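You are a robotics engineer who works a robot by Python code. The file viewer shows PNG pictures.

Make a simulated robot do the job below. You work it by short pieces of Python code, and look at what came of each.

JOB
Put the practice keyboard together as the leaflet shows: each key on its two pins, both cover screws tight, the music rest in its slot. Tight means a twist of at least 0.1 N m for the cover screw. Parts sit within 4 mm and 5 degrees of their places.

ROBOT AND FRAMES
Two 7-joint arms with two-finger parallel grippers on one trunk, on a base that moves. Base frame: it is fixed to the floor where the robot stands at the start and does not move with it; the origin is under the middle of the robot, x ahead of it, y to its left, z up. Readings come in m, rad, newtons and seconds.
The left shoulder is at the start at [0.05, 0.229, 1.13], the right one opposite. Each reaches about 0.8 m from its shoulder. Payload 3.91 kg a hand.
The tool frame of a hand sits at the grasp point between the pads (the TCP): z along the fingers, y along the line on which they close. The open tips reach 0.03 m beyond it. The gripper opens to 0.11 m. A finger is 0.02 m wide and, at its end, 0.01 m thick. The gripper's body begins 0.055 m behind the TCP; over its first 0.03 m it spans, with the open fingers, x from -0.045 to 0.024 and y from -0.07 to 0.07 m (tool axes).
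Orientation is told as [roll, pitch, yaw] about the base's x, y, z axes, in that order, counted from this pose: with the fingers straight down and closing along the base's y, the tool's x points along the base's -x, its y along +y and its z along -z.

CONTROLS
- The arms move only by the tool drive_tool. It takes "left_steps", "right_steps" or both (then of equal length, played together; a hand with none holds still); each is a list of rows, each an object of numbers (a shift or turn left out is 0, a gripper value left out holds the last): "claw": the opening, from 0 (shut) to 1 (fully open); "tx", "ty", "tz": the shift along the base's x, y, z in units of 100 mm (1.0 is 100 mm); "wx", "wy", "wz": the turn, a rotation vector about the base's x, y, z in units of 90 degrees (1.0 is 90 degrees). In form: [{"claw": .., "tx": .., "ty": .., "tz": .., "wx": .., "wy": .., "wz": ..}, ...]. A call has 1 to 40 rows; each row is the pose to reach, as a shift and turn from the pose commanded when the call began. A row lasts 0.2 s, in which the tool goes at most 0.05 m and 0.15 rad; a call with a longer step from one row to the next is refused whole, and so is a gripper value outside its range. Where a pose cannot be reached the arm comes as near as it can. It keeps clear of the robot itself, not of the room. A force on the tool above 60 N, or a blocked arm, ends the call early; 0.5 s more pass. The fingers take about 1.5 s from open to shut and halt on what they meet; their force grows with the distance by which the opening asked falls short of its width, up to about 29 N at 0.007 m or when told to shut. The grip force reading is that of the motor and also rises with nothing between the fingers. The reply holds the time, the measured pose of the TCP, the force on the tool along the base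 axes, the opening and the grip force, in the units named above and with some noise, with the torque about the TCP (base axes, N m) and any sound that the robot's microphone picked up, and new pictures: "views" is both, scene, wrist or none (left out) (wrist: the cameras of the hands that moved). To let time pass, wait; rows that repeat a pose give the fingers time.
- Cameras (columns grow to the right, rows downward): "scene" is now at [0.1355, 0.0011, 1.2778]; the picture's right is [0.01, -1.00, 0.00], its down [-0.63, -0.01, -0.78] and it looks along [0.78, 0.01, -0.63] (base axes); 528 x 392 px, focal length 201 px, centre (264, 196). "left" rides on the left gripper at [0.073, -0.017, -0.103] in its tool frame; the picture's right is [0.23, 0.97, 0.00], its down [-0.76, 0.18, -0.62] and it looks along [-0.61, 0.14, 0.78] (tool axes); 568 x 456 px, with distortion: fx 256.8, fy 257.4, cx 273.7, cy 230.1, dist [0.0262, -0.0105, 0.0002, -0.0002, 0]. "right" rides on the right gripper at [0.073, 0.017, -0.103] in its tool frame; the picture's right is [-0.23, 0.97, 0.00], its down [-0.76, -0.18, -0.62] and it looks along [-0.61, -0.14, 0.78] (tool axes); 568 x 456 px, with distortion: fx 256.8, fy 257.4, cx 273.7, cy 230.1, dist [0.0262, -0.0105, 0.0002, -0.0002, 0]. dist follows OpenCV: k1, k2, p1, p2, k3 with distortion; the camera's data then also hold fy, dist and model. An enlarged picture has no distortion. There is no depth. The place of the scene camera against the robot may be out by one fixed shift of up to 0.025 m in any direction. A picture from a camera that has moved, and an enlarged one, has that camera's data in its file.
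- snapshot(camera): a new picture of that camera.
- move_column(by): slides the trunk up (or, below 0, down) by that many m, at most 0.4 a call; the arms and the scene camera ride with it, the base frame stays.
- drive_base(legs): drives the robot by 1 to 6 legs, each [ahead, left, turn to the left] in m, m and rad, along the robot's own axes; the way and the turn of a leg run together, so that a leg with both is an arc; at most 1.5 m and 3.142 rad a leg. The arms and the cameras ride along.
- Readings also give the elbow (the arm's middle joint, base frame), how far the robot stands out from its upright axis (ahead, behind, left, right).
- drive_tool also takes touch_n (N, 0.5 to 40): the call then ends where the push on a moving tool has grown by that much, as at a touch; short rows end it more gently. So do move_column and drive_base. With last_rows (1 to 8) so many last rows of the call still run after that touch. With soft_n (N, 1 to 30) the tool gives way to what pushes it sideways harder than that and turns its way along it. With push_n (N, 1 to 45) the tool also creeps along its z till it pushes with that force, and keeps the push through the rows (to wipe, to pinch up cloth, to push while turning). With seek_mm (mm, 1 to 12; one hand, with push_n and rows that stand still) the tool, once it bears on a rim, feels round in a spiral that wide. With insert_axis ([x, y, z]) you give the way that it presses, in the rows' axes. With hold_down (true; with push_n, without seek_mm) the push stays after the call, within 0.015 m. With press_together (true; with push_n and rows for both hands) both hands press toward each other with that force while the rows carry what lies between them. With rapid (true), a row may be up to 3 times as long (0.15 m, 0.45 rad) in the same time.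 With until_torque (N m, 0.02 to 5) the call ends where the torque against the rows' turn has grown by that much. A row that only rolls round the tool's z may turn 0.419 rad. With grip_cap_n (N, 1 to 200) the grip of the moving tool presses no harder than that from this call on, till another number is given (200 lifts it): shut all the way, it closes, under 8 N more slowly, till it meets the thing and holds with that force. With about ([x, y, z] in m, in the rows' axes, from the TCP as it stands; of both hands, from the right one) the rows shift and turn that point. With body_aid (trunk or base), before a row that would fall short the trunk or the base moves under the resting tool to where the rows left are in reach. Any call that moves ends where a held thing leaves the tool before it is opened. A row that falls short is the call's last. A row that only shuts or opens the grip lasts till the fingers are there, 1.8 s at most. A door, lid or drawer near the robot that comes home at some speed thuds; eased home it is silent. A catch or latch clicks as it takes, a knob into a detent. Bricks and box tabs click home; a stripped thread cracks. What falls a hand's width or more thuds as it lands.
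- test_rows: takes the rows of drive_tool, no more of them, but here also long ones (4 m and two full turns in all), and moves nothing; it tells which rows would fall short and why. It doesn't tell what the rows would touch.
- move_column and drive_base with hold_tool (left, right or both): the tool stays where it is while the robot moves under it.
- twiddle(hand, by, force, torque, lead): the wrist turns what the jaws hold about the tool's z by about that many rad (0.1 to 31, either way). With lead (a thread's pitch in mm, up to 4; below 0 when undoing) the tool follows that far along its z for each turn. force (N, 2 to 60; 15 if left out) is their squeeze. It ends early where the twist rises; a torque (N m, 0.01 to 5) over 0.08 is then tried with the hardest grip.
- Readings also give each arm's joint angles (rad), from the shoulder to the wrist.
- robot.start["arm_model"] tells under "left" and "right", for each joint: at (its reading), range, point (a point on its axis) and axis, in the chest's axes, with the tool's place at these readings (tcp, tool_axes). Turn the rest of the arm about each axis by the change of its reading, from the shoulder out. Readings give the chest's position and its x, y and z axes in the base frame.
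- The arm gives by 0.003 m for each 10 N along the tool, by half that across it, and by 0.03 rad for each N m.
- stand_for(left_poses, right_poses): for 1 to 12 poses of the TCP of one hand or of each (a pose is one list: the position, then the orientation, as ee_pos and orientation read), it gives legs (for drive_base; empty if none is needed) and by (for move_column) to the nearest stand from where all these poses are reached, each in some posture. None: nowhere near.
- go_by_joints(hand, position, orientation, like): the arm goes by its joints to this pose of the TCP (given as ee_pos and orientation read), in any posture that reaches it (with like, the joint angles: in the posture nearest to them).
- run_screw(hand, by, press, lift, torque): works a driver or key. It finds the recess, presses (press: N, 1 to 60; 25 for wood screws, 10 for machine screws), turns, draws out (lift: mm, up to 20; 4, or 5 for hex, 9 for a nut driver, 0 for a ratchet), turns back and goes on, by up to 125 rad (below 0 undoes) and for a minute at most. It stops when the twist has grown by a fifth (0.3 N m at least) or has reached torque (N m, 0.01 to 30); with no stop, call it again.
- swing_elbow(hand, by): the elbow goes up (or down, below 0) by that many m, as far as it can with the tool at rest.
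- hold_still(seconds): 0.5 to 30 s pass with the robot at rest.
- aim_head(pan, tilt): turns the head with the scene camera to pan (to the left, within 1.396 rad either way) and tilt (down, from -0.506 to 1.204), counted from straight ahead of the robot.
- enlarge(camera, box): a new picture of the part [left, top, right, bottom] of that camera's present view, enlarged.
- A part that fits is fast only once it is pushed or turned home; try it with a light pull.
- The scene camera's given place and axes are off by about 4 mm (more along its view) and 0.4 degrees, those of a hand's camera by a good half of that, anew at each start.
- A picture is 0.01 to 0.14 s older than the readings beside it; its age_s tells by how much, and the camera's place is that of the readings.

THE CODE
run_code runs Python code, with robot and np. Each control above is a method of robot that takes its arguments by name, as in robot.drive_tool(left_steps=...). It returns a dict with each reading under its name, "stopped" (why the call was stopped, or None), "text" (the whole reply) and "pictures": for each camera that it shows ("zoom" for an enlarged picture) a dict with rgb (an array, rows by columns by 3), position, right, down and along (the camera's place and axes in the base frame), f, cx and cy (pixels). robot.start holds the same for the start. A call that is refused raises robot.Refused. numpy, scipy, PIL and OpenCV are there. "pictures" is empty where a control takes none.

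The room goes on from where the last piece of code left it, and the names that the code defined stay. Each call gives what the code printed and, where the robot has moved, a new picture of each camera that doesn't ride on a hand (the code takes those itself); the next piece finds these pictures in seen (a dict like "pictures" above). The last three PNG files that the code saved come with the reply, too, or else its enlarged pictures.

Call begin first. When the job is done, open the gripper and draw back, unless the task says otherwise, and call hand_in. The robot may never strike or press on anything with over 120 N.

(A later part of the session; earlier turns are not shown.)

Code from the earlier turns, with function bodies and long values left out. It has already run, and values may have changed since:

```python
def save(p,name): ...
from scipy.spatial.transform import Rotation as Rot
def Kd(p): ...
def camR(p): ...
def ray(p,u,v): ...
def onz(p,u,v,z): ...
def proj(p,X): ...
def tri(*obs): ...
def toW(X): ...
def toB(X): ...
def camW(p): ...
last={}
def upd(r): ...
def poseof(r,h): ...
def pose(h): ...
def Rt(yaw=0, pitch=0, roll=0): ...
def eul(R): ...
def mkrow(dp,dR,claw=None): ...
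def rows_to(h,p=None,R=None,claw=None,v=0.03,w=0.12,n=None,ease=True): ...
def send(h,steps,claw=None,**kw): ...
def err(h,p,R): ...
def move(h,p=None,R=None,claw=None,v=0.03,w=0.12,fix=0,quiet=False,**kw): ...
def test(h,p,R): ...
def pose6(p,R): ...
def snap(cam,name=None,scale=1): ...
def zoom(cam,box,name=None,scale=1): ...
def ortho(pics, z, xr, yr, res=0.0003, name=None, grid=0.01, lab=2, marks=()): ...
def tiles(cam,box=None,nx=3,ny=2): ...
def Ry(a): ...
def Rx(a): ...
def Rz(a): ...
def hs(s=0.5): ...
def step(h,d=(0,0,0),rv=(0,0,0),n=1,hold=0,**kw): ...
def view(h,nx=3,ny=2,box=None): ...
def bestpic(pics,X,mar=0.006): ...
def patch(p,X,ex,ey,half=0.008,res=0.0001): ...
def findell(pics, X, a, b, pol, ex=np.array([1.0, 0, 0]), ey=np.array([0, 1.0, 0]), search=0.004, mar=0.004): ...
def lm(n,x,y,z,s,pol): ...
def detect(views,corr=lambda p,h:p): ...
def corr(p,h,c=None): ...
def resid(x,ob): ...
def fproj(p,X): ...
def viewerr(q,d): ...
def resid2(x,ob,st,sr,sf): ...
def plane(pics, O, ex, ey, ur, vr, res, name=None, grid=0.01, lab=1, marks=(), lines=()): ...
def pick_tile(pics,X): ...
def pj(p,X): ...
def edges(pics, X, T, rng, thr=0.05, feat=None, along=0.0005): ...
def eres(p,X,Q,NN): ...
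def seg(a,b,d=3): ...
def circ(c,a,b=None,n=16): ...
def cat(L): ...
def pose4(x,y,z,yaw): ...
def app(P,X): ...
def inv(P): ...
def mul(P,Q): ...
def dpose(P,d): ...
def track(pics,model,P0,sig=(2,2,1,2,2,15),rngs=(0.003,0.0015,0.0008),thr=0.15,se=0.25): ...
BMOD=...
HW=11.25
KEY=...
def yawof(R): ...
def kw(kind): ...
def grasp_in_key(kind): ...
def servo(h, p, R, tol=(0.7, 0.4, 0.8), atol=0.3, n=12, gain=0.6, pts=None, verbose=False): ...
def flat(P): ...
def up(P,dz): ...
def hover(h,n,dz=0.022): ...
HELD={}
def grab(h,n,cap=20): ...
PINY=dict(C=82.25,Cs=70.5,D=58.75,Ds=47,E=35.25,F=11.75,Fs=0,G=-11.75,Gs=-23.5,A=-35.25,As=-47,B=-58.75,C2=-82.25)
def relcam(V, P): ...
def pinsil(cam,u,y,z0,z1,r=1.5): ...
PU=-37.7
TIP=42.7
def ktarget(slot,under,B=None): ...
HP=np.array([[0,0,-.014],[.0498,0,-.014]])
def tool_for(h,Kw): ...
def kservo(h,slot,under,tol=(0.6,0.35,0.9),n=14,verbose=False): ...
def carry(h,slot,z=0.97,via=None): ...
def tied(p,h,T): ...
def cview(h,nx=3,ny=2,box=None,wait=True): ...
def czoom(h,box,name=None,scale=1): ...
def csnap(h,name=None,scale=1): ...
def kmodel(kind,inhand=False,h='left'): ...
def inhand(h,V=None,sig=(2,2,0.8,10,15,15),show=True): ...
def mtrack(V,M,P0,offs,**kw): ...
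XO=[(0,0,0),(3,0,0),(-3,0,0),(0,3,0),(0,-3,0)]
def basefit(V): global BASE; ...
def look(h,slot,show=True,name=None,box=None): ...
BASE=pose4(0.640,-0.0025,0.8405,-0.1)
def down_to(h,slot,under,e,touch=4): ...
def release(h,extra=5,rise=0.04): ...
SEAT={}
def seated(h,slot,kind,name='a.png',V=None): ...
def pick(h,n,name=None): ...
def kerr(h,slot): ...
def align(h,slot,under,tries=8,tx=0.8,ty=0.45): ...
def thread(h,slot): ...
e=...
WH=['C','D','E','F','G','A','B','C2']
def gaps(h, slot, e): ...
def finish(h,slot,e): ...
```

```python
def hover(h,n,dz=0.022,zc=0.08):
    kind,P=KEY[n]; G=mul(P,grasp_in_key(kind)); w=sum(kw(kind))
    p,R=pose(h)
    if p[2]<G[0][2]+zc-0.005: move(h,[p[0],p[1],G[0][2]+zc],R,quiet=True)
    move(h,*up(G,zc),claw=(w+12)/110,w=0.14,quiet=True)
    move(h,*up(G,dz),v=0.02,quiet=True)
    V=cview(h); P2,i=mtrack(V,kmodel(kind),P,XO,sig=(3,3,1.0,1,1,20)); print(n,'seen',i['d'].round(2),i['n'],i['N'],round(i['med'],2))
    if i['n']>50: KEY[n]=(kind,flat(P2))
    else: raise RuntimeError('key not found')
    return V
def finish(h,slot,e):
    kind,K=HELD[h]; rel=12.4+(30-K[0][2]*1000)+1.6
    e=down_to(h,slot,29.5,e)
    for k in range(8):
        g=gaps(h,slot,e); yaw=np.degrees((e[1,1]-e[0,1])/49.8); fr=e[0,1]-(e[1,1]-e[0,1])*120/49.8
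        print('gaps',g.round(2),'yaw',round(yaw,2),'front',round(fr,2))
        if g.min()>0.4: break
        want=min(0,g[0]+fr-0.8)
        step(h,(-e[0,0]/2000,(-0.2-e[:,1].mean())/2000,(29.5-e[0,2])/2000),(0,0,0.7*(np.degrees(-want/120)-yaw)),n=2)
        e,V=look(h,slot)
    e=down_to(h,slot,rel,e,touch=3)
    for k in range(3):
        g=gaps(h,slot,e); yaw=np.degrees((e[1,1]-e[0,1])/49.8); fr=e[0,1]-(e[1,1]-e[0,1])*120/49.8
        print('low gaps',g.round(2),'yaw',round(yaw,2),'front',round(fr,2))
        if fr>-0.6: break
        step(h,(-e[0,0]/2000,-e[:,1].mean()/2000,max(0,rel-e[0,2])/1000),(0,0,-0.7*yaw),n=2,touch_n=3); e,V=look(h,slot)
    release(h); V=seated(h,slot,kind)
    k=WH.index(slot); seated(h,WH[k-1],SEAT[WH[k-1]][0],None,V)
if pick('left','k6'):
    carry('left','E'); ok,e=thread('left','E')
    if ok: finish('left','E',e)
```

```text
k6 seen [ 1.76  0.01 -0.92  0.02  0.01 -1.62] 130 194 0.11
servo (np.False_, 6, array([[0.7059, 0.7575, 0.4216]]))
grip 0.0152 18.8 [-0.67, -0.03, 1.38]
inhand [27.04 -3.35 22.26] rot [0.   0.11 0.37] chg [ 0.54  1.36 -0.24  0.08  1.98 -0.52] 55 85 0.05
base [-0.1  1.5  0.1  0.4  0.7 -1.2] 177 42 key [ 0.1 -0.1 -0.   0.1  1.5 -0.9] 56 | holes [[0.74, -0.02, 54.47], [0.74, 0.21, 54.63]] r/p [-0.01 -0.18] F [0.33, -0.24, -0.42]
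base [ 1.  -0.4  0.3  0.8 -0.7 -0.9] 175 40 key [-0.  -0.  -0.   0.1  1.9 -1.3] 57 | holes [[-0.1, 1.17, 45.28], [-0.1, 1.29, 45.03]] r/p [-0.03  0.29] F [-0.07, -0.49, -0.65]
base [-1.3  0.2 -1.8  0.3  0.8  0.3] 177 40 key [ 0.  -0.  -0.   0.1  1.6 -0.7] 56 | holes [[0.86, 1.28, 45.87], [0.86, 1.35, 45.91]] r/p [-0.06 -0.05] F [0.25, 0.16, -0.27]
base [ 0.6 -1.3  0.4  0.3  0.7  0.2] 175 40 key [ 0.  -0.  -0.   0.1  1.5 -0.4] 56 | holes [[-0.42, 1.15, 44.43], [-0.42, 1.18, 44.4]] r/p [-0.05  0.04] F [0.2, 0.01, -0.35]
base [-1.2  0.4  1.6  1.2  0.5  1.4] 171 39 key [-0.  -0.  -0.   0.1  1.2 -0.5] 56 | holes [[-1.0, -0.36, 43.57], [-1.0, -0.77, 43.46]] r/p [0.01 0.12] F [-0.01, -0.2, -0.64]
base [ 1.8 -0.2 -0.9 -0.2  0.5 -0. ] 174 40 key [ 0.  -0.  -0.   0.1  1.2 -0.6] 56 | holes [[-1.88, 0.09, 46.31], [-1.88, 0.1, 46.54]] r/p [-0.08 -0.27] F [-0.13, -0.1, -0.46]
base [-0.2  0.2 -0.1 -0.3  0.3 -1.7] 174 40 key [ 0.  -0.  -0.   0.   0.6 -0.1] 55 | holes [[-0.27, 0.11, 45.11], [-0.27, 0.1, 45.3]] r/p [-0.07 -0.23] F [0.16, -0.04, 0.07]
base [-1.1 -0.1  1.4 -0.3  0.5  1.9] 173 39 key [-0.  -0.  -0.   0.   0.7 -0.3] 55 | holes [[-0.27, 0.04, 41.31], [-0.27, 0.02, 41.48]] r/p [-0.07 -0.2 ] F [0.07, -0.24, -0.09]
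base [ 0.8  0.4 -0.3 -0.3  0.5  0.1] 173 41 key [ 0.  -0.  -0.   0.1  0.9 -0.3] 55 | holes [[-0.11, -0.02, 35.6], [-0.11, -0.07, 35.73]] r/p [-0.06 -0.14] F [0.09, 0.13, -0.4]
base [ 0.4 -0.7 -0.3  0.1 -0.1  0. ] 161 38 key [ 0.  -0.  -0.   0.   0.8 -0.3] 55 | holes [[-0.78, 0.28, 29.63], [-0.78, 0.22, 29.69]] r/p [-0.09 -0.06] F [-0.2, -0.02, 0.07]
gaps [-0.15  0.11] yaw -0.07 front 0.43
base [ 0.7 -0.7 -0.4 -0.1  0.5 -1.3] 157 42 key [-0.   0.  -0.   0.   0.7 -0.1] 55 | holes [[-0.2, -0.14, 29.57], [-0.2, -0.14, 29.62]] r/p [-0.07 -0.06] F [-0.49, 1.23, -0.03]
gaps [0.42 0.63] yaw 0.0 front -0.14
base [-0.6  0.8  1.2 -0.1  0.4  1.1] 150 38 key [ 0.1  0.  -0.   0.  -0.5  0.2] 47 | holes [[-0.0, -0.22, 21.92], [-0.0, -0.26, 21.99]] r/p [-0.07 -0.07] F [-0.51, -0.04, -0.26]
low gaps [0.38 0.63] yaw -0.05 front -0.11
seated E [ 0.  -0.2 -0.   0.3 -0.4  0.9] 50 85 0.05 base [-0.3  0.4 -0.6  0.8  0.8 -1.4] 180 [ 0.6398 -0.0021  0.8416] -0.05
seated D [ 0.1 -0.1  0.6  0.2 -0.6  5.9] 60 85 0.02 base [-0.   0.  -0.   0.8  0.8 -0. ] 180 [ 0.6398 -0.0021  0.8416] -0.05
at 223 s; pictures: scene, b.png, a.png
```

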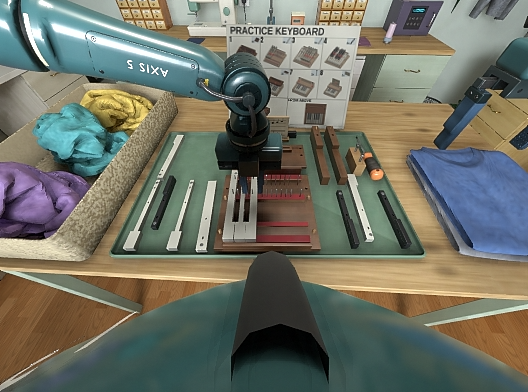

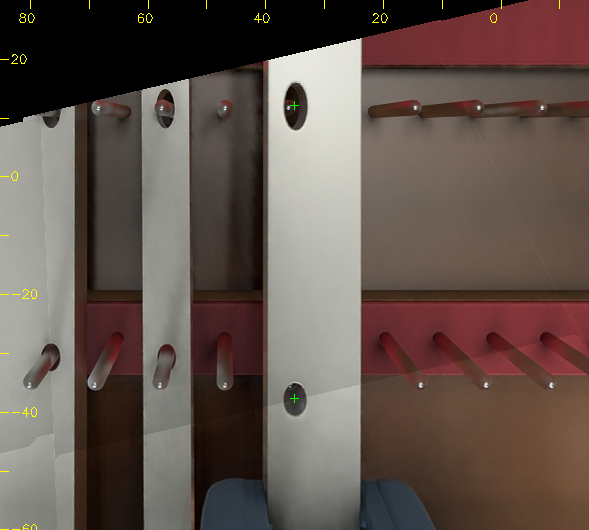

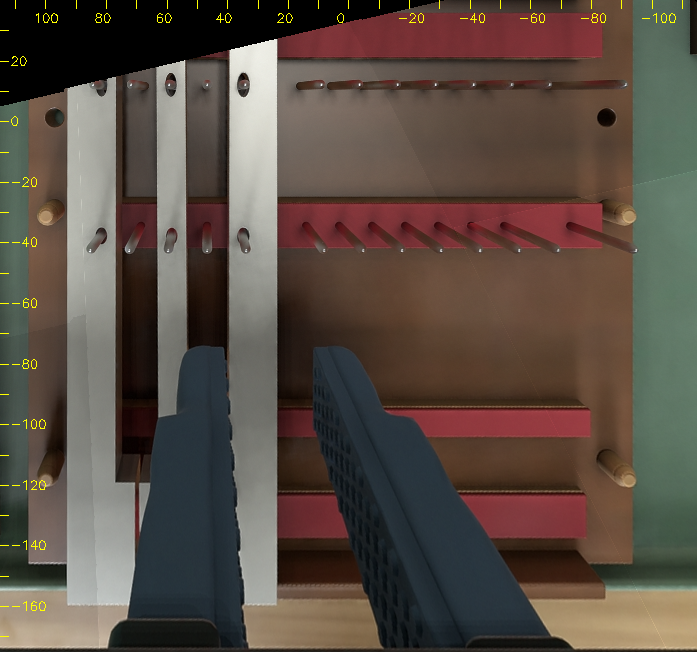

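```python
q=relcam([csnap('left')],pose('left'))[0]
print('housing',onz(q,72,238,-0.055),onz(q,455,297,-0.055))
def park(h,z=0.97):
    p,R=pose(h); move(h,[p[0],p[1],max(z,p[2])],R,quiet=True)
park('left')
move('left',[0.68,0.2,1.0],Rt(90),w=0.14)
move('left',[0.78,0.27,1.0],Rt(0),w=0.14,claw=0.26)
Va=cview('left'); ortho(Va,0.922,(0.68,0.86),(0.25,0.45),0.0004,'a.png')
move('left',[0.78,0.33,1.0],Rt(0),w=0.14)
Vb=cview('left'); ortho(Vb,0.922,(0.68,0.86),(0.25,0.45),0.0004,'b.png'); print(Va[0]['position'],Vb[0]['position'])
```

```text
housing [ 0.021  -0.0561 -0.055 ] [ 0.0228  0.0556 -0.055 ]
left at [0.6801 0.2006 0.9995] eul [ 0.17  0.29 90.13] err [ 0.1  0.6 -0.5] [-0.29  0.17  0.13] F [-0.4, 0.3, -0.2] op 0.021
left at [0.7802 0.2696 1.0006] eul [-0.17 -0.17 -0.11] err [ 0.2 -0.4  0.6] [-0.17 -0.17 -0.11] F [1.1, 0.1, -0.2] op 0.0288
left at [0.7801 0.3309 0.9997] eul [-0.29 -0.17  0.  ] err [ 0.1  0.9 -0.3] [-0.29 -0.17 -0.  ] F [1.1, 0.6, 0.4] op 0.0288
[0.7044 0.2543 1.1062] [0.7045 0.3155 1.1052]
at 232 s; pictures: scene, a.png, b.png
```

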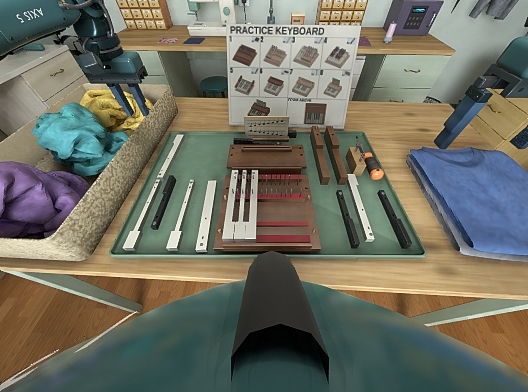

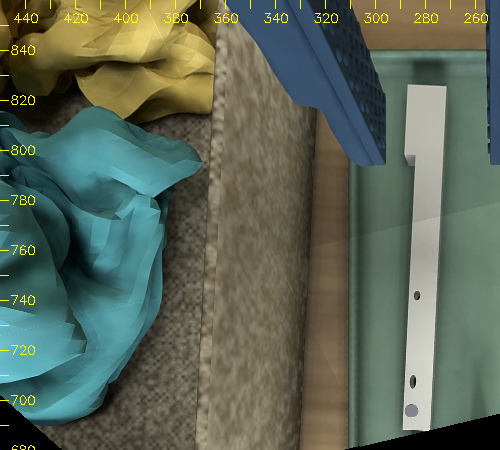

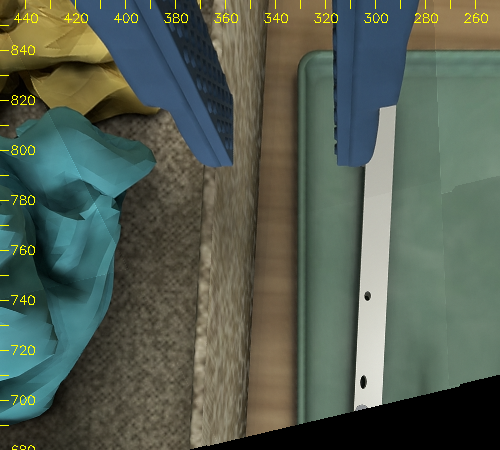

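```python
move('left',[0.78,0.29,1.0],Rt(0),quiet=True)
if pick('left','k4','c.png'):
    carry('left','F',z=0.99,via=([0.66,0.12,0.99],Rt(90))); ok,e=thread('left','F')
    if ok: finish('left','F',e)
```

```text
k4 seen [ 1.7   1.65 -0.24 -0.   -0.01 -0.8 ] 153 194 0.02
servo (np.True_, 4, array([[0.1862, 0.4867, 0.1415]]))
grip 0.0152 18.8 [0.35, 0.3, 0.06]
inhand [27.41  3.41 22.62] rot [-0.06  0.25 -0.09] chg [-1.56  0.36  0.05 -0.01  0.6  -1.39] 64 85 0.02
base [-0.2  0.3 -1.2  0.7  0.2  1.5] 168 32 key [-0.1  0.   0.   0.  -0.4  1.1] 64 | holes [[-0.26, 0.02, 55.22], [-0.26, 0.09, 55.33]] r/p [-0.21 -0.13] F [0.04, 0.22, -0.36]
base [-0.2 -0.3  0.2  0.5 -0.6  0.5] 165 31 key [-0.   0.   0.   0.  -0.4  0.2] 64 | holes [[0.18, 0.35, 45.1], [0.18, 0.46, 45.19]] r/p [-0.2 -0.1] F [0.12, 0.16, -0.44]
base [-0.1 -0.4  0.1 -0.5 -0.2 -2.5] 166 33 key [ 0.   0.   0.   0.  -0.4  0.1] 64 | holes [[0.2, 0.37, 44.91], [0.19, 0.05, 44.99]] r/p [ 0.26 -0.09] F [-0.27, -0.11, -0.59]
base [-1.1 -0.5  0.6 -0.4 -0.2  0.2] 164 31 key [ 0.   0.   0.   0.  -0.3  0. ] 64 | holes [[0.28, 0.37, 40.8], [0.28, 0.05, 40.89]] r/p [ 0.26 -0.11] F [0.11, -0.25, -0.35]
base [ 1.8  0.7 -0.6 -0.3 -0.3 -0.1] 159 27 key [ 0.   0.   0.   0.  -0.1  0.1] 63 | holes [[-0.32, 0.25, 35.36], [-0.32, -0.07, 35.46]] r/p [ 0.25 -0.11] F [0.12, -0.18, -0.67]
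base [ 0.8  0.3  0.1 -0.3 -0.3  0. ] 158 26 key [-0.   0.   0.   0.  -0.1  0.1] 64 | holes [[-0.43, 0.15, 29.56], [-0.43, -0.16, 29.66]] r/p [ 0.25 -0.12] F [-0.08, 0.23, -0.63]
gaps [-0.24  0.04] yaw -0.36 front 0.89
base [-0.7 -0.6  0.4  0.6 -0.   1.5] 153 29 key [ 0.  0.  0.  0. -0.  0.] 64 | holes [[0.43, 0.36, 29.41], [0.43, 0.48, 29.48]] r/p [ 0.26 -0.08] F [0.16, -0.36, -0.23]
gaps [0.56 0.51] yaw 0.13 front 0.09
base [-0.5  0.  -0.7  0.1  0.4 -0.2] 139 24 key [ 0.   0.  -0.  -0.  -0.3 -0.1] 60 | holes [[-0.19, -0.17, 21.85], [-0.19, -0.05, 21.96]] r/p [ 0.29 -0.12] F [-0.08, 0.39, 0.13]
low gaps [1.11 1.05] yaw 0.14 front -0.46
seated F [-0.3  0.1  0.4  0.2 -1.5 -7.2] 62 85 0.03 base [ 0.3 -1.4 -0.   0.1  0.5 -0.2] 175 [ 0.64   -0.0039  0.8405] 0.0
seated E [ 0.1 -0.1  0.3  0.3 -1.8 -1.1] 53 85 0.06 base [ 0.  -0.  -0.   0.1  0.5 -0. ] 176 [ 0.64   -0.0039  0.8405] 0.0
at 270 s; pictures: scene, c.png, b.png, a.png
```

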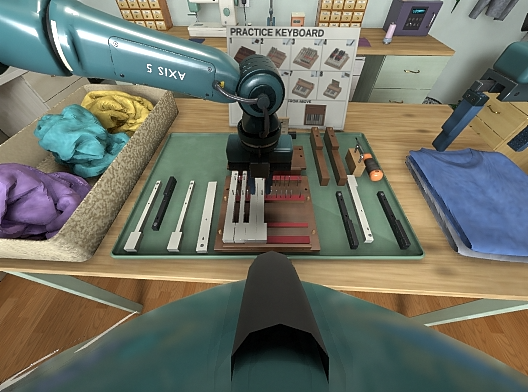

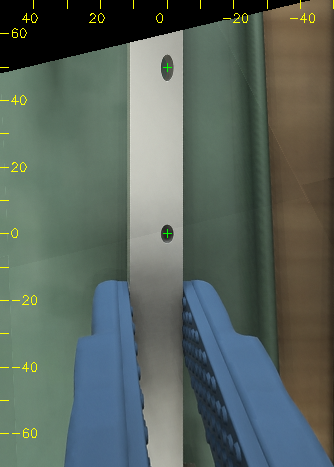

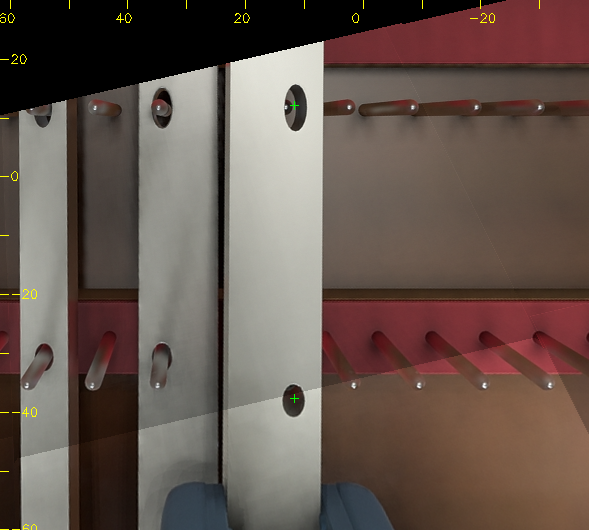

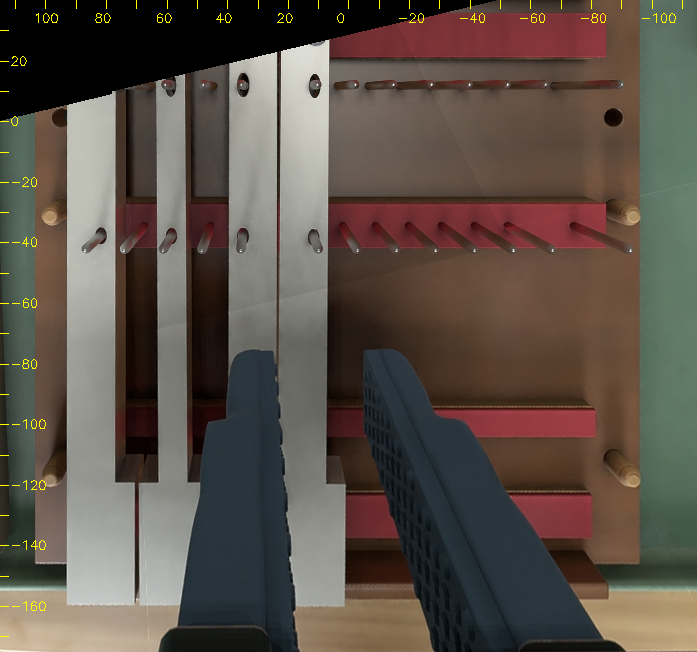

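```python
def hidden(cam,X,boxes):
    h=np.zeros(len(X),bool)
    for lo,hi in boxes:
        lo=np.array(lo)/1000;hi=np.array(hi)/1000; d=cam-X; d=np.where(abs(d)<1e-9,1e-9,d)
        t0=(lo-X)/d;t1=(hi-X)/d; tn=np.minimum(t0,t1).max(1); tf=np.maximum(t0,t1).min(1)
        h|=(tn<tf)&(tf>0.002)&(tn<1)
    return h
EXTRA=[]
def occl():
    B=list(EXTRA)
    for s,(kind,K) in SEAT.items():
        y=PINY[s]; l,r=kw(kind); B.append(((-160,y-r-1.5,10),(42,y+l+1.5,27.5)))
        if kind=='K': B.append(((-122,y-7,10),(-53,y+7,38)))
        else: B.append(((-160,y-13,10),(-117,y+13,27.5)))
    return B
def basefit(V,held=None):
    global BASE
    cam=app(inv(BASE),V[0]['position']); bx=occl()
    if held is not None:
        c=held[0]*1000; bx=bx+[((c[0]-122,c[1]-13,c[2]-15),(c[0]+79,c[1]+13,c[2]+1))]
    X,T,ID=BMOD; m=~hidden(cam,X,bx); M1=(X[m],T[m],ID[m])
    P,i=mtrack(V,M1,BASE,XO,sig=(3,3,1.0,2,2,15))
    L=[]
    for y in PINY.values():
        y=y*0.997-0.05
        if abs(y-cam[1]*1000)<75: L+=pinsil(cam,PU,y,15,38)
    X2,T2,_=cat(L); m=~hidden(cam,X2,bx)
    M2=(np.vstack([M1[0],X2[m]]),np.vstack([M1[1],T2[m]]),np.r_[M1[2],[9]*int(m.sum())])
    P2,i2=track(V,M2,P,sig=(2,2,1.0,2,2,10),rngs=(0.0011,0.0008),thr=0.12)
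    ok=abs(i2['r'])<0.25; i2['nh']=(int(((i2['ID']==2)|(i2['ID']==3))[ok].sum()),int((i2['ID']==9)[ok].sum()),int(m.sum()))
    i2['d']=np.r_[(P2[0]-BASE[0])*1000,i2['d'][:3]]
    if i2['n']>60 and i2['nh'][0]+i2['nh'][1]>=25: BASE=(P2[0],Rz(yawof(P2[1])))
    else: print('BASE FIT POOR',i2['n'],i2['nh'])
    return P2,i2
def look(h,slot,show=True,name=None,box=None):
    V=cview(h,box=box); P,i=basefit(V,kerr(h,slot))
    V,j=inhand(h,V,sig=(1,1,0.3,3,15,15),show=False); y=PINY[slot]*0.997-0.05
    K=mul(inv(P),mul(pose(h),HELD[h][1])); e=app(K,HP)*1000-np.array([[PU,y,0],[PU+49.8,y,0]])
    if show: print('b',i['d'].round(1),i['n'],i['nh'],'k',round(float(abs(j['d'][:3]).max()),1),round(float(abs(j['d'][3:]).max()),1),j['n'],'| e',e[0].round(2),e[1,1:].round(2),'F',last[h+'_mean force'])
    if name: ortho(relcam(V,P),K[0][2],(-0.055,0.025),(y/1000-0.035,y/1000+0.035),0.0002,name,marks=[(u/1000,y/1000) for u in(PU,PU+49.8)])
    return e,V
park('left')
if pick('left','k2'):
    carry('left','G'); ok,e=thread('left','G')
    if ok: finish('left','G',e)
```

```text
k2 seen [ 1.37  0.59 -0.49  0.   -0.   -0.68] 140 194 0.01
servo (np.False_, 6, array([[-0.8411,  0.1794, -1.1115]]))
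grip 0.0085 21.3 [0.02, 0.36, -0.07]
inhand [27.5   0.03 20.79] rot [-0.4   0.17  0.  ] chg [-0.32  0.49 -0.77  0.01  1.94  7.34] 64 85 0.02
b [ 0.1  2.2  0.6 -0.1  0.   0. ] 277 (21, 125, 137) k 0.1 0.8 64 | e [ 1.22 -1.06 54.56] [-1.2  54.38] F [0.4, -0.24, -0.57]
b [-0.5 -0.1 -0.7 -0.1  0.   0. ] 284 (22, 134, 149) k 0.1 0.7 64 | e [-0.08  0.34 46.61] [ 0.18 46.85] F [-0.04, -0.12, -0.45]
b [ 1.2 -1.2  0.1 -0.1  0.   0. ] 283 (19, 137, 149) k 0.1 0.5 64 | e [ 0.14  0.26 39.98] [ 0.1  40.19] F [0.15, -0.32, -0.13]
b [-0.4  1.3  0.3 -0.1  0.   0. ] 272 (20, 125, 139) k 0.0 0.4 63 | e [ 0.03 -0.29 34.57] [-0.41 34.76] F [0.03, 0.27, -0.73]
b [-1.2 -0.2 -0.2 -0.1  0.1  0. ] 281 (20, 139, 150) k 0.0 0.4 64 | e [ 0.02 -0.09 29.65] [-0.24 29.83] F [-0.1, 0.17, -0.34]
gaps [1.59 1.43] yaw -0.17 front 0.28
b [ 1.9 -2.4 -3.  -0.2  0.1 -0. ] 172 (22, 32, 150) k 0.0 0.3 60 | e [ 0.31  1.69 25.4 ] [ 1.53 25.59] F [0.05, -0.13, -0.73]
b [-1.1  0.2  0.4 -0.2  0.   0. ] 176 (21, 37, 143) k 0.0 0.4 60 | e [-0.26  1.65 22.55] [ 1.5  22.72] F [-0.03, 0.28, -0.6]
low gaps [-0.15 -0.31] yaw -0.18 front 2.01
seated G [-0.4 -0.2  0.6 -0.1  0.4 -1.6] 60 85 0.01 base [-0.2  1.8  2.  -0.   0.   0. ] 333 [ 0.6398 -0.0023  0.8399] 0.09
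seated F [-0.3 -0.   0.5  0.  -0.4 -6.6] 57 85 0.03 base [ 0. -0.  0. -0.  0.  0.] 329 [ 0.6398 -0.0023  0.8399] 0.09
at 302 s; pictures: scene, b.png, a.png
```

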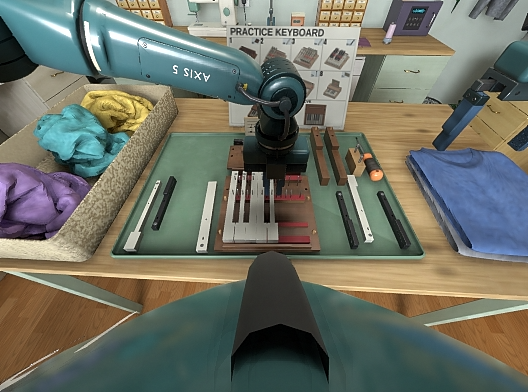

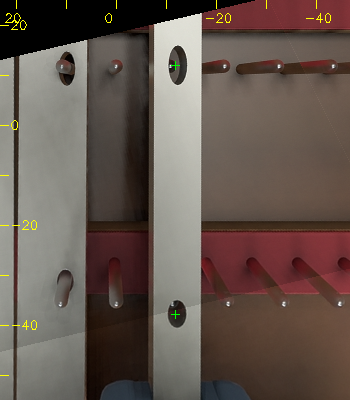

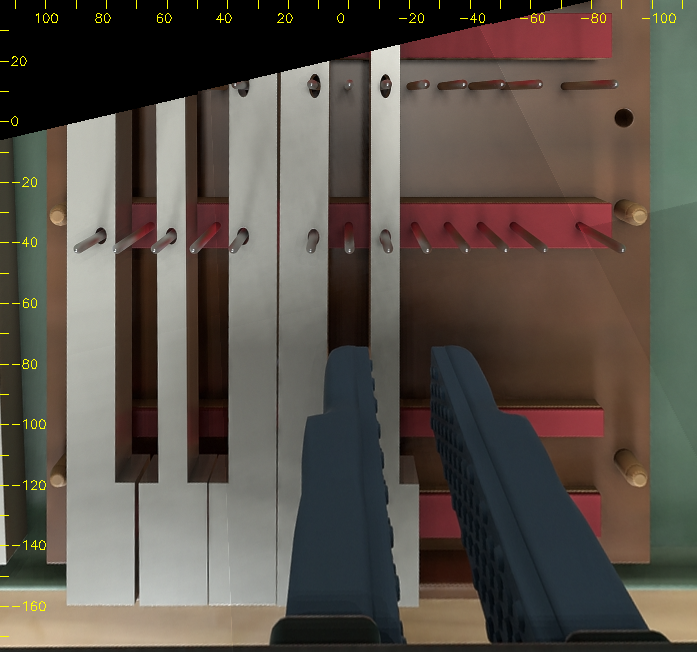

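```python
def basefit(V,held=None):
    global BASE
    cam=app(inv(BASE),V[0]['position']); bx=occl()
    if held is not None:
        c=held[0]*1000; bx=bx+[((c[0]-122,c[1]-13,c[2]-15),(c[0]+79,c[1]+13,c[2]+1))]
    X,T,ID=BMOD; m=~hidden(cam,X,bx); M1=(X[m],T[m],ID[m])
    B0=(np.array([BASE[0][0],BASE[0][1],0.8406]),BASE[1])
    P,i=mtrack(V,M1,B0,XO,sig=(3,3,0.4,1,1,15))
    L=[]
    for y in PINY.values():
        y=y*0.997-0.05
        if abs(y-cam[1]*1000)<75: L+=pinsil(cam,PU,y,15,38)
    X2,T2,_=cat(L); m=~hidden(cam,X2,bx)
    M2=(np.vstack([M1[0],X2[m]]),np.vstack([M1[1],T2[m]]),np.r_[M1[2],[9]*int(m.sum())])
    best=None
    for dx,dy in[(0,0),(0,1),(0,-1),(0,2),(0,-2),(1.5,0),(-1.5,0),(3,0),(-3,0)]:
        P2,i2=track(V,M2,(P[0]+np.array([dx,dy,0])/1000,P[1]),sig=(2,2,1.0,2,2,10),rngs=(0.0013,0.001,0.0008),thr=0.12)
        ok=abs(i2['r'])<0.25; i2['nh']=(int(((i2['ID']==2)|(i2['ID']==3))[ok].sum()),int((i2['ID']==9)[ok].sum()),int(m.sum()))
        if best is None or i2['n']>best[1]['n']: best=(P2,i2)
        if i2['nh'][1]>0.75*m.sum(): break
    P2,i2=best
    i2['d']=np.r_[(P2[0]-BASE[0])*1000]
    if i2['nh'][1]>0.5*m.sum(): BASE=(P2[0],Rz(yawof(P2[1])))
    else: print('BASE FIT POOR',i2['n'],i2['nh'])
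    return P2,i2
park('left')
if pick('left','k1'):
    carry('left','A'); ok,e=thread('left','A')
    if ok: finish('left','A',e)
```

```text
k1 seen [ 0.64  0.71 -0.89  0.    0.01 -0.2 ] 139 194 0.01
servo (np.True_, 1, array([[-0.9134, -0.3671,  0.4915]]))
grip 0.0085 19.7 [0.12, 0.11, 0.07]
inhand [27.3   0.09 22.09] rot [0.34 0.06 0.01] chg [-0.17 -0.22 -0.47  0.01  0.11 -1.01] 64 85 0.01
b [ 0.  -0.5  2.4] 253 (24, 108, 120) k 0.1 0.4 64 | e [ 0.52  1.03 53.91] [ 1.37 53.75] F [-0.01, 0.27, -0.12]
b [-0.6  0.9 -1.6] 210 (24, 118, 126) k 0.0 0.2 64 | e [-0.14 -1.41 46.69] [-1.47 46.81] F [-0.14, -0.37, -0.24]
b [ 0.8 -1.2  0.8] 207 (24, 114, 125) k 0.0 0.2 64 | e [-0.15  0.55 45.51] [ 0.48 45.59] F [-0.1, -0.09, -0.23]
b [-0.7  0.6 -0.3] 250 (24, 117, 125) k 0.0 0.1 64 | e [-0.08 -1.07 46.74] [-0.83 46.79] F [0.1, 0.07, -0.44]
b [ 0.1  0.6 -0.2] 213 (24, 120, 128) k 0.0 0.0 64 | e [ 0.   -0.19 45.49] [-0.4  45.46] F [0.22, 0.04, -0.4]
b [ 0.9 -0.1  0.8] 211 (24, 118, 127) k 0.0 0.0 64 | e [-0.2  -0.3  40.59] [-0.52 40.57] F [0.12, -0.27, -0.17]
b [-0.9 -0.9 -0.1] 214 (24, 121, 128) k 0.0 0.0 63 | e [-0.32 -0.16 35.81] [-0.36 35.78] F [0.03, 0.22, -0.11]
b [-0.3  0.7 -0.2] 208 (24, 107, 117) k 0.0 0.0 64 | e [ 0.4  -0.14 29.08] [-0.35 29.06] F [-0.26, -0.01, -0.18]
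gaps [0.55 0.66] yaw -0.25 front 0.39
b [-0.1 -1.4 -0.7] 212 (24, 121, 133) k 0.0 0.1 62 | e [-0.11 -0.1  21.87] [-0.31 21.88] F [-0.03, 0.06, -0.79]
low gaps [0.53 0.63] yaw -0.25 front 0.42
seated A [-0.2 -0.2  0.5 -0.   0.1 -3.9] 60 85 0.01 base [ 0.8  0.6 -0.6] 295 [ 0.6398 -0.003   0.8402] 0.03
seated G [-0.4 -0.2  0.5  0.  -0.  -0.7] 57 85 0.01 base [-0. -0. -0.] 295 [ 0.6398 -0.003   0.8402] 0.03
at 339 s; pictures: scene, b.png, a.png
```

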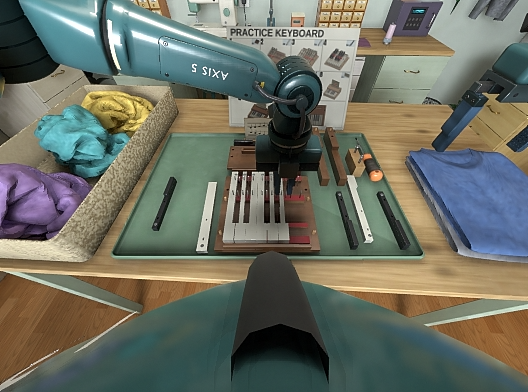

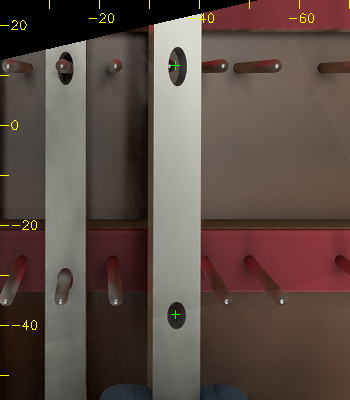

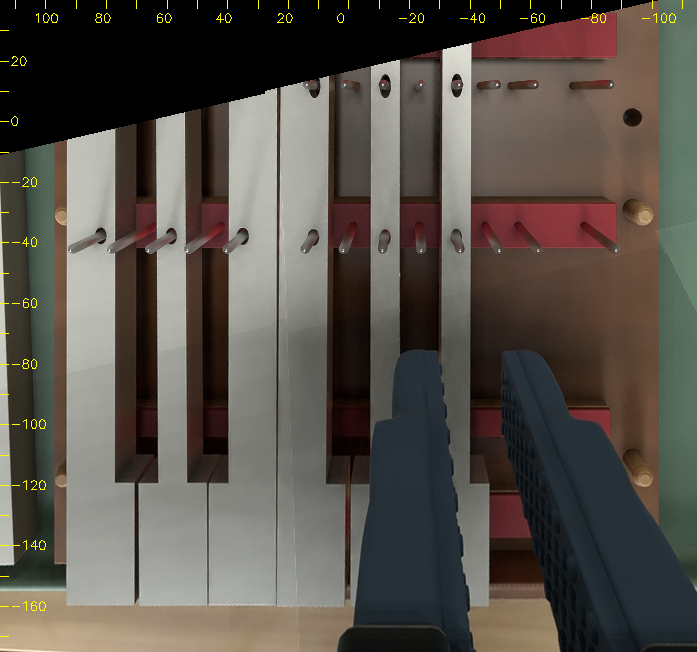

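```python
park('left'); move('left',[0.57,0.25,1.0],Rt(90),w=0.14,quiet=True)
move('right',[0.58,-0.26,1.02],Rt(-90),w=0.14,claw=0.26,quiet=True)
move('right',[0.597,-0.235,0.98],Rt(0),w=0.14,quiet=True)
print(pick('right','k8','c.png'))
```

```text
k8 seen [ 1.42 -1.3  -1.26  0.02  0.05 -0.98] 147 194 0.07
servo (np.False_, 6, array([[ 0.3228,  0.4988, -0.7376]]))
grip 0.0153 18.2 [0.25, 0.02, -0.08]
inhand [28.5  -2.84 19.92] rot [-0.29 -0.43 -0.3 ] chg [-0.64  0.8   0.26  0.    0.56  3.38] 58 85 0.04
True
at 360 s; pictures: scene, c.png
```

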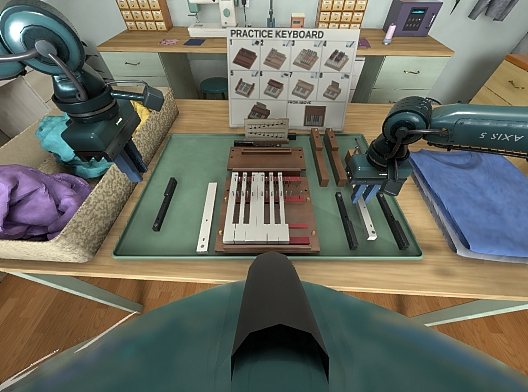

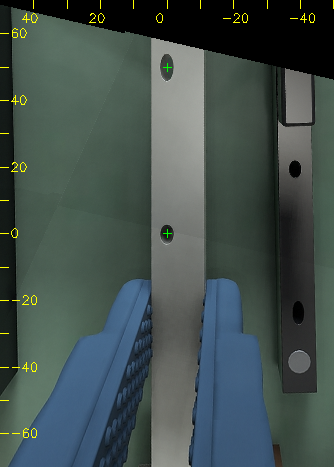

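```python
carry('right','B',z=0.99,via=([0.58,-0.15,0.99],Rt(-90))); ok,e=thread('right','B')
if ok: finish('right','B',e)
```

```text
b [0.4 0.3 1. ] 150 (24, 60, 60) k 0.2 0.9 59 | e [-0.    0.41 53.82] [ 0.41 53.84] F [0.01, -0.55, -0.19]
b [-0.4  1.2  0.6] 170 (24, 81, 84) k 0.0 0.5 59 | e [ 0.17  0.08 46.34] [ 0.12 46.88] F [0.08, 0.04, -0.35]
b [ 0.6 -0.1 -1.1] 152 (24, 63, 64) k 0.0 0.5 59 | e [ 0.11 -0.02 40.06] [-0.02 40.5 ] F [0.11, -0.03, -0.52]
b [ 1.2 -1.1  0.7] 149 (23, 61, 64) k 0.0 0.6 59 | e [ 0.35  0.08 35.56] [ 0.1  36.14] F [0.01, -0.06, -0.55]
b [-2.2  0.4 -0.7] 166 (22, 80, 84) k 0.0 0.3 59 | e [ 0.49 -0.05 29.08] [-0.05 29.56] F [-0.05, 0.0, -0.43]
gaps [1.28 1.13] yaw 0.0 front -0.05
b [0.1 0.2 0.8] 168 (24, 79, 84) k 0.0 0.4 57 | e [-0.54 -0.06 24.82] [-0.03 25.33] F [-0.23, 0.09, -0.65]
low gaps [1.35 1.17] yaw 0.03 front -0.12
seated B [-0.6 -0.1  0.2  0.   0.2  0.2] 47 85 0.05 base [ 1.  -0.7 -1.5] 174 [ 0.6404 -0.0028  0.84  ] -0.04
seated A [-0.2 -0.2  0.4  0.   0.4 -3.1] 66 85 0.01 base [ 0. -0. -0.] 195 [ 0.6404 -0.0028  0.84  ] -0.04
at 384 s; pictures: scene, b.png, a.png
```

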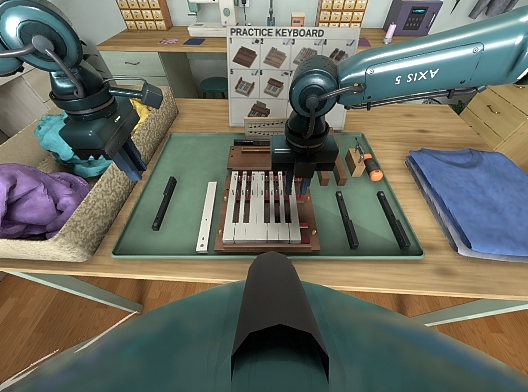

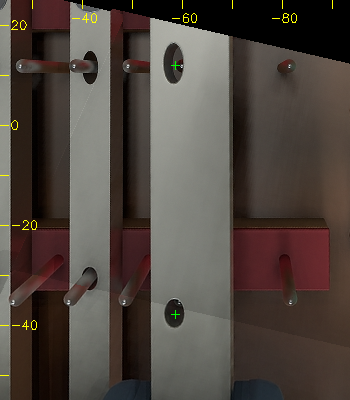

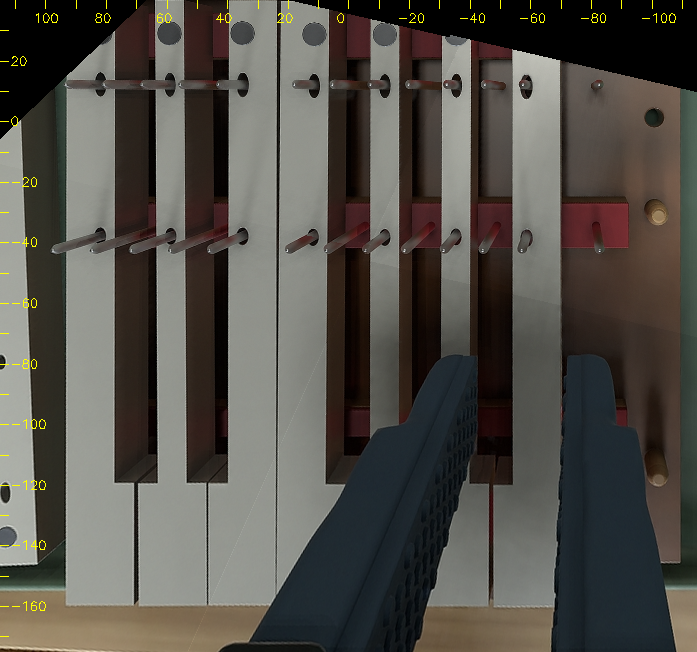

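```python
park('right'); move('right',[0.56,-0.30,1.0],Rt(180),quiet=True)
move('left',[0.573,0.16,0.98],Rt(2),w=0.14,quiet=True)
if pick('left','k3','c.png'):
    carry('left','C2',z=0.99,via=([0.58,0.04,0.99],Rt(90))); ok,e=thread('left','C2')
    if ok: finish('left','C2',e)
```

```text
k3 seen [-0.31  1.1  -1.57 -0.03  0.04 -1.36] 148 194 0.06
servo (np.True_, 6, array([[0.8519, 0.34  , 0.2688]]))
grip 0.0216 16.7 [-0.13, 0.0, -0.45]
inhand [26.69  0.22 20.99] rot [ 0.4   0.08 -0.11] chg [ 1.1   0.16  0.21 -0.01 -0.45 -0.24] 60 85 0.05
b [-1.   1.1  0.4] 142 (0, 90, 96) k 0.2 1.7 59 | e [ 0.11 -0.81 54.11] [-0.8  53.99] F [0.0, -0.01, -0.23]
b [ 0.3 -0.2 -0.3] 145 (0, 92, 96) k 0.0 1.1 59 | e [-0.16 -0.07 45.18] [-0.15 44.81] F [-0.23, -0.01, -0.18]
b [ 0.6 -0.9  1.2] 142 (0, 91, 96) k 0.0 1.0 59 | e [-0.17 -0.03 40.98] [-0.12 40.6 ] F [0.14, 0.15, -0.51]
b [ 1.1 -0.8  0.1] 138 (0, 90, 95) k 0.0 0.7 59 | e [-0.1  -0.05 36.3 ] [-0.15 35.89] F [-0.18, 0.04, -0.29]
b [-0.9 -0.2 -0.2] 149 (5, 86, 95) k 0.0 0.9 60 | e [-0.28  0.14 29.28] [-0.   28.76] F [-0.31, 0.39, -0.6]
gaps [0.29 0.41] yaw -0.16 front 0.49
b [-0.   0.   0.1] 150 (5, 88, 95) k 0.0 0.9 60 | e [-0.16  0.18 29.44] [ 0.04 28.88] F [0.05, 0.15, -0.4]
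gaps [0.24 0.36] yaw -0.17 front 0.54
b [-0.2  0.1  0.3] 156 (11, 89, 95) k 0.0 0.8 61 | e [-0.07  0.09 29.06] [-0.03 28.5 ] F [0.09, -0.15, -0.06]
gaps [0.39 0.49] yaw -0.14 front 0.38
b [-0.6  0.9  0.3] 155 (11, 90, 95) k 0.0 0.8 61 | e [-0.06  0.1  29.98] [-0.02 29.4 ] F [0.25, 0.06, -0.44]
gaps [0.36 0.47] yaw -0.15 front 0.41
b [ 0. -0.  0.] 154 (9, 90, 95) k 0.0 0.8 61 | e [-0.07  0.14 29.99] [ 0.   29.36] F [0.08, -0.17, -0.42]
gaps [0.32 0.43] yaw -0.15 front 0.45
b [ 0.6 -0.2 -1.4] 152 (11, 91, 95) k 0.0 0.7 61 | e [-0.26  0.16 28.66] [ 0.42 27.97] F [0.31, 0.23, -0.41]
gaps [1.26 1.06] yaw 0.31 front -0.49
b [-1.1  0.3  0.1] 153 (13, 91, 95) k 0.1 0.5 57 | e [-0.09  0.05 23.94] [ 0.35 23.28] F [0.09, -0.19, -0.58]
low gaps [1.45 1.22] yaw 0.35 front -0.68
b [ 0.1  0.  -0. ] 154 (13, 91, 95) k 0.0 0.3 57 | e [-0.02  0.11 23.99] [ 0.42 23.34] F [0.06, -0.15, -0.33]
low gaps [1.42 1.18] yaw 0.36 front -0.65
b [-0.1  0.   0.1] 152 (13, 91, 95) k 0.0 0.4 55 | e [ 0.07 -0.27 23.76] [-0.31 23.2 ] F [0.39, 0.43, -0.16]
low gaps [0.95 0.99] yaw -0.04 front -0.18
seated C2 [0.  0.  0.  0.4 0.4 3.5] 50 85 0.02 base [ 2.1  0.7 -0.1] 178 [ 0.6412 -0.002   0.8405] -0.01
seated B [-0.5  0.1  0.6  0.2 -1.6  2.2] 49 85 0.04 base [-0.  0. -0.] 176 [ 0.6412 -0.002   0.8405] -0.01
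at 433 s; pictures: scene, c.png, b.png, a.png
```

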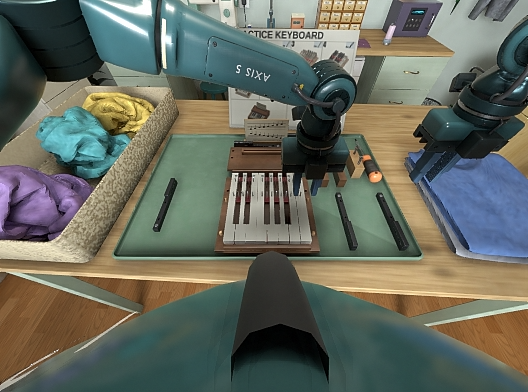

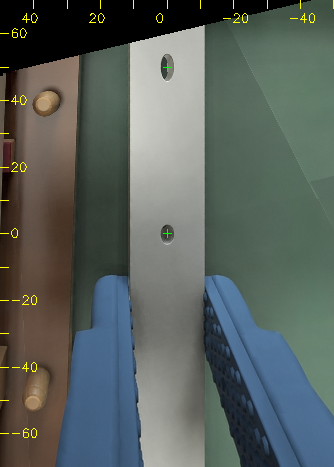

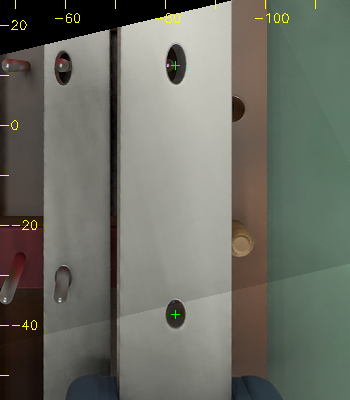

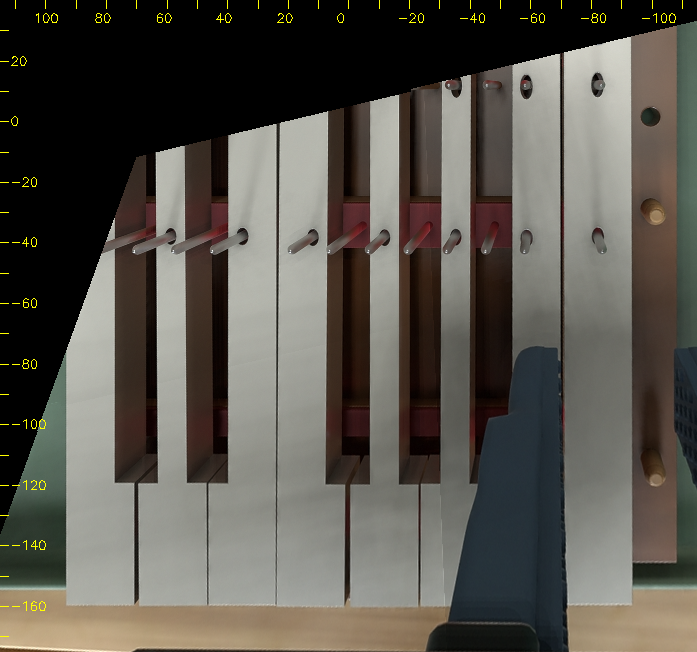

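```python
def grasp_in_key(kind):
    l,r=kw(kind)
    if kind=='K': return np.array([-0.0285,0,0.032]),Rt(180)
    return np.array([-0.027,(l-r)/2000,0.021]),Rt(180)
park('left'); move('left',[0.62,0.20,0.96],Rt(90),w=0.14,quiet=True,claw=0.8)
move('left',[0.62,0.24,0.91],Rx(25)@Rt(90),w=0.14,quiet=True) if False else None
move('left',[0.62,0.22,0.90],Rx(25)@Rt(-90+180),w=0.14,quiet=True) if False else None
move('left',[0.63,0.22,0.96],Rt(0),w=0.14,quiet=True)
V=cview('left'); P,i=mtrack(V,kmodel('K'),KEY['b1'][1],XO,sig=(3,3,1,1,1,20)); print(i['d'],i['n'])
V1=relcam(V,P); print(V1[0]['position'])
plane(V1,np.array([0,0.00575,0]),[0,0,1],[1,0,0],(-0.02,0.025),(-0.09,0.03),0.00012,'a.png',grid=0.005)
ortho(V1,0.010,(-0.09,0.01),(-0.02,0.02),0.00012,'b.png',grid=0.005);
```

```text
[ 0.4692  2.038  -0.6508  0.0274 -0.0044 -0.6266] 104
[0.0462 0.0567 0.2258]
at 441 s; pictures: scene, a.png, b.png
```

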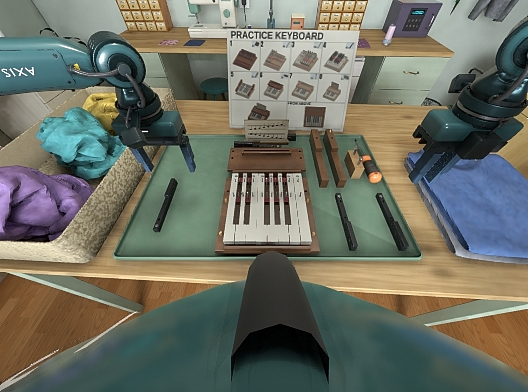

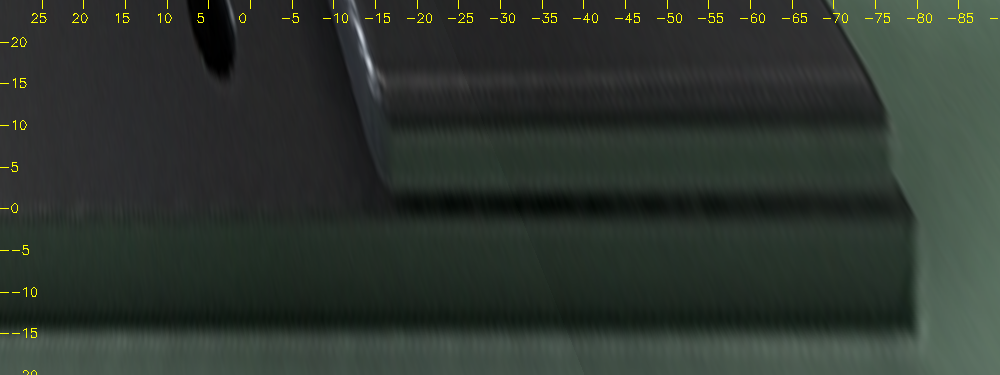

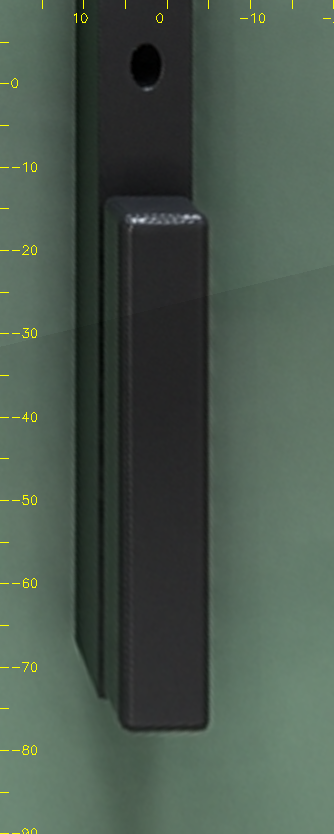

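```python
KEY['b1']=('K',flat(P))
def finishK(h,slot,e,nb):
    kind,K=HELD[h]; tipz=K[0][2]*1000-30   # tips relative to body top: positive = tips above
    tipz=K[0][2]*1000-30
    rel=12.4+(9.0 if nb else 0)+1.8-tipz
    rel=max(rel,13.5)
    e=down_to(h,slot,29.5,e)
    for k in range(8):
        yaw=np.degrees((e[1,1]-e[0,1])/49.8); fr=e[0,1]-(e[1,1]-e[0,1])*80/49.8
        print('yaw',round(yaw,2),'front',round(fr,2),'x',e[0,0].round(2))
        if abs(fr)<0.6 and e[0,0]>-0.5: break
        step(h,((0.3-e[0,0])/1500,(-e[:,1].mean())/2000,(29.5-e[0,2])/2000),(0,0,-0.8*yaw),n=2)
        e,V=look(h,slot)
    e=down_to(h,slot,rel,e-np.array([0.3,0,0]),touch=3)
    send(h,[(np.zeros(3),np.zeros(3))]*3,claw=14.5/110); hs(0.5)
    step(h,(0,0,0.015),n=4); step(h,(0,0,0.025),n=3)
    seated(h,slot,'K')
if pick('left','b1','c.png'):
    carry('left','Cs',z=0.99,via=([0.60,0.14,0.99],Rt(90))); ok,e=thread('left','Cs')
```

```text
b1 seen [ 0.04  0.72  0.33  0.   -0.    1.35] 80 119 0.06
servo (np.False_, 6, array([[-0.7134, -0.2355,  0.0199]]))
grip 0.0101 16.7 [-0.2, 0.46, -0.18]
inhand [28.21  0.37 32.11] rot [-0.4  -0.02 -0.06] chg [-0.39 -0.32 -0.07  0.04  1.29  2.89] 58 85 0.06
b [-1.6  1.   0.6] 124 (21, 36, 41) k 0.2 1.1 45 | e [ 0.68  0.33 55.16] [ 0.17 55.32] F [-0.16, -0.18, -0.45]
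b [-0.1 -1.6 -0.4] 129 (22, 40, 45) k 0.0 0.3 47 | e [ 0.08  0.72 45.89] [ 0.59 46.12] F [0.05, 0.0, -0.09]
b [0.6 1.2 0.7] 126 (18, 41, 47) k 0.0 0.1 43 | e [-0.1  -1.31 44.08] [-1.4  43.89] F [-0.02, -0.24, -0.61]
b [ 0.1 -0.2 -0.5] 129 (20, 42, 47) k 0.0 0.1 46 | e [ 1.03  0.25 45.61] [ 0.11 45.9 ] F [-0.23, -0.54, -0.57]
b [-0.  -0.3 -0.5] 129 (22, 39, 43) k 0.0 0.1 46 | e [ 0.08  0.53 46.13] [ 0.69 46.3 ] F [-0.17, 0.53, -0.13]
b [0.4 0.1 1.6] 127 (22, 38, 42) k 0.0 0.0 46 | e [ 0.77  0.51 45.27] [ 0.51 45.3 ] F [0.11, -0.2, -0.01]
b [ 0.3  0.1 -1.1] 133 (22, 43, 47) k 0.0 0.1 44 | e [ 0.26 -0.48 45.27] [-0.54 45.26] F [-0.27, -0.18, 0.16]
b [-0.2 -0.8 -0.3] 131 (22, 41, 46) k 0.0 0.0 45 | e [-0.13 -0.01 45.6 ] [-0.06 45.66] F [-0.38, 0.06, 0.08]
b [-0.4  1.  -0.9] 126 (21, 38, 42) k 0.0 0.1 46 | e [-0.62 -0.23 40.55] [-0.31 40.62] F [-0.19, -0.17, -0.83]
b [-0.7 -1.5  0.9] 128 (20, 41, 47) k 0.1 0.2 46 | e [-0.27  0.07 34.77] [-0.05 34.8 ] F [0.25, 0.12, -0.12]
at 488 s; pictures: scene, c.png, b.png
```

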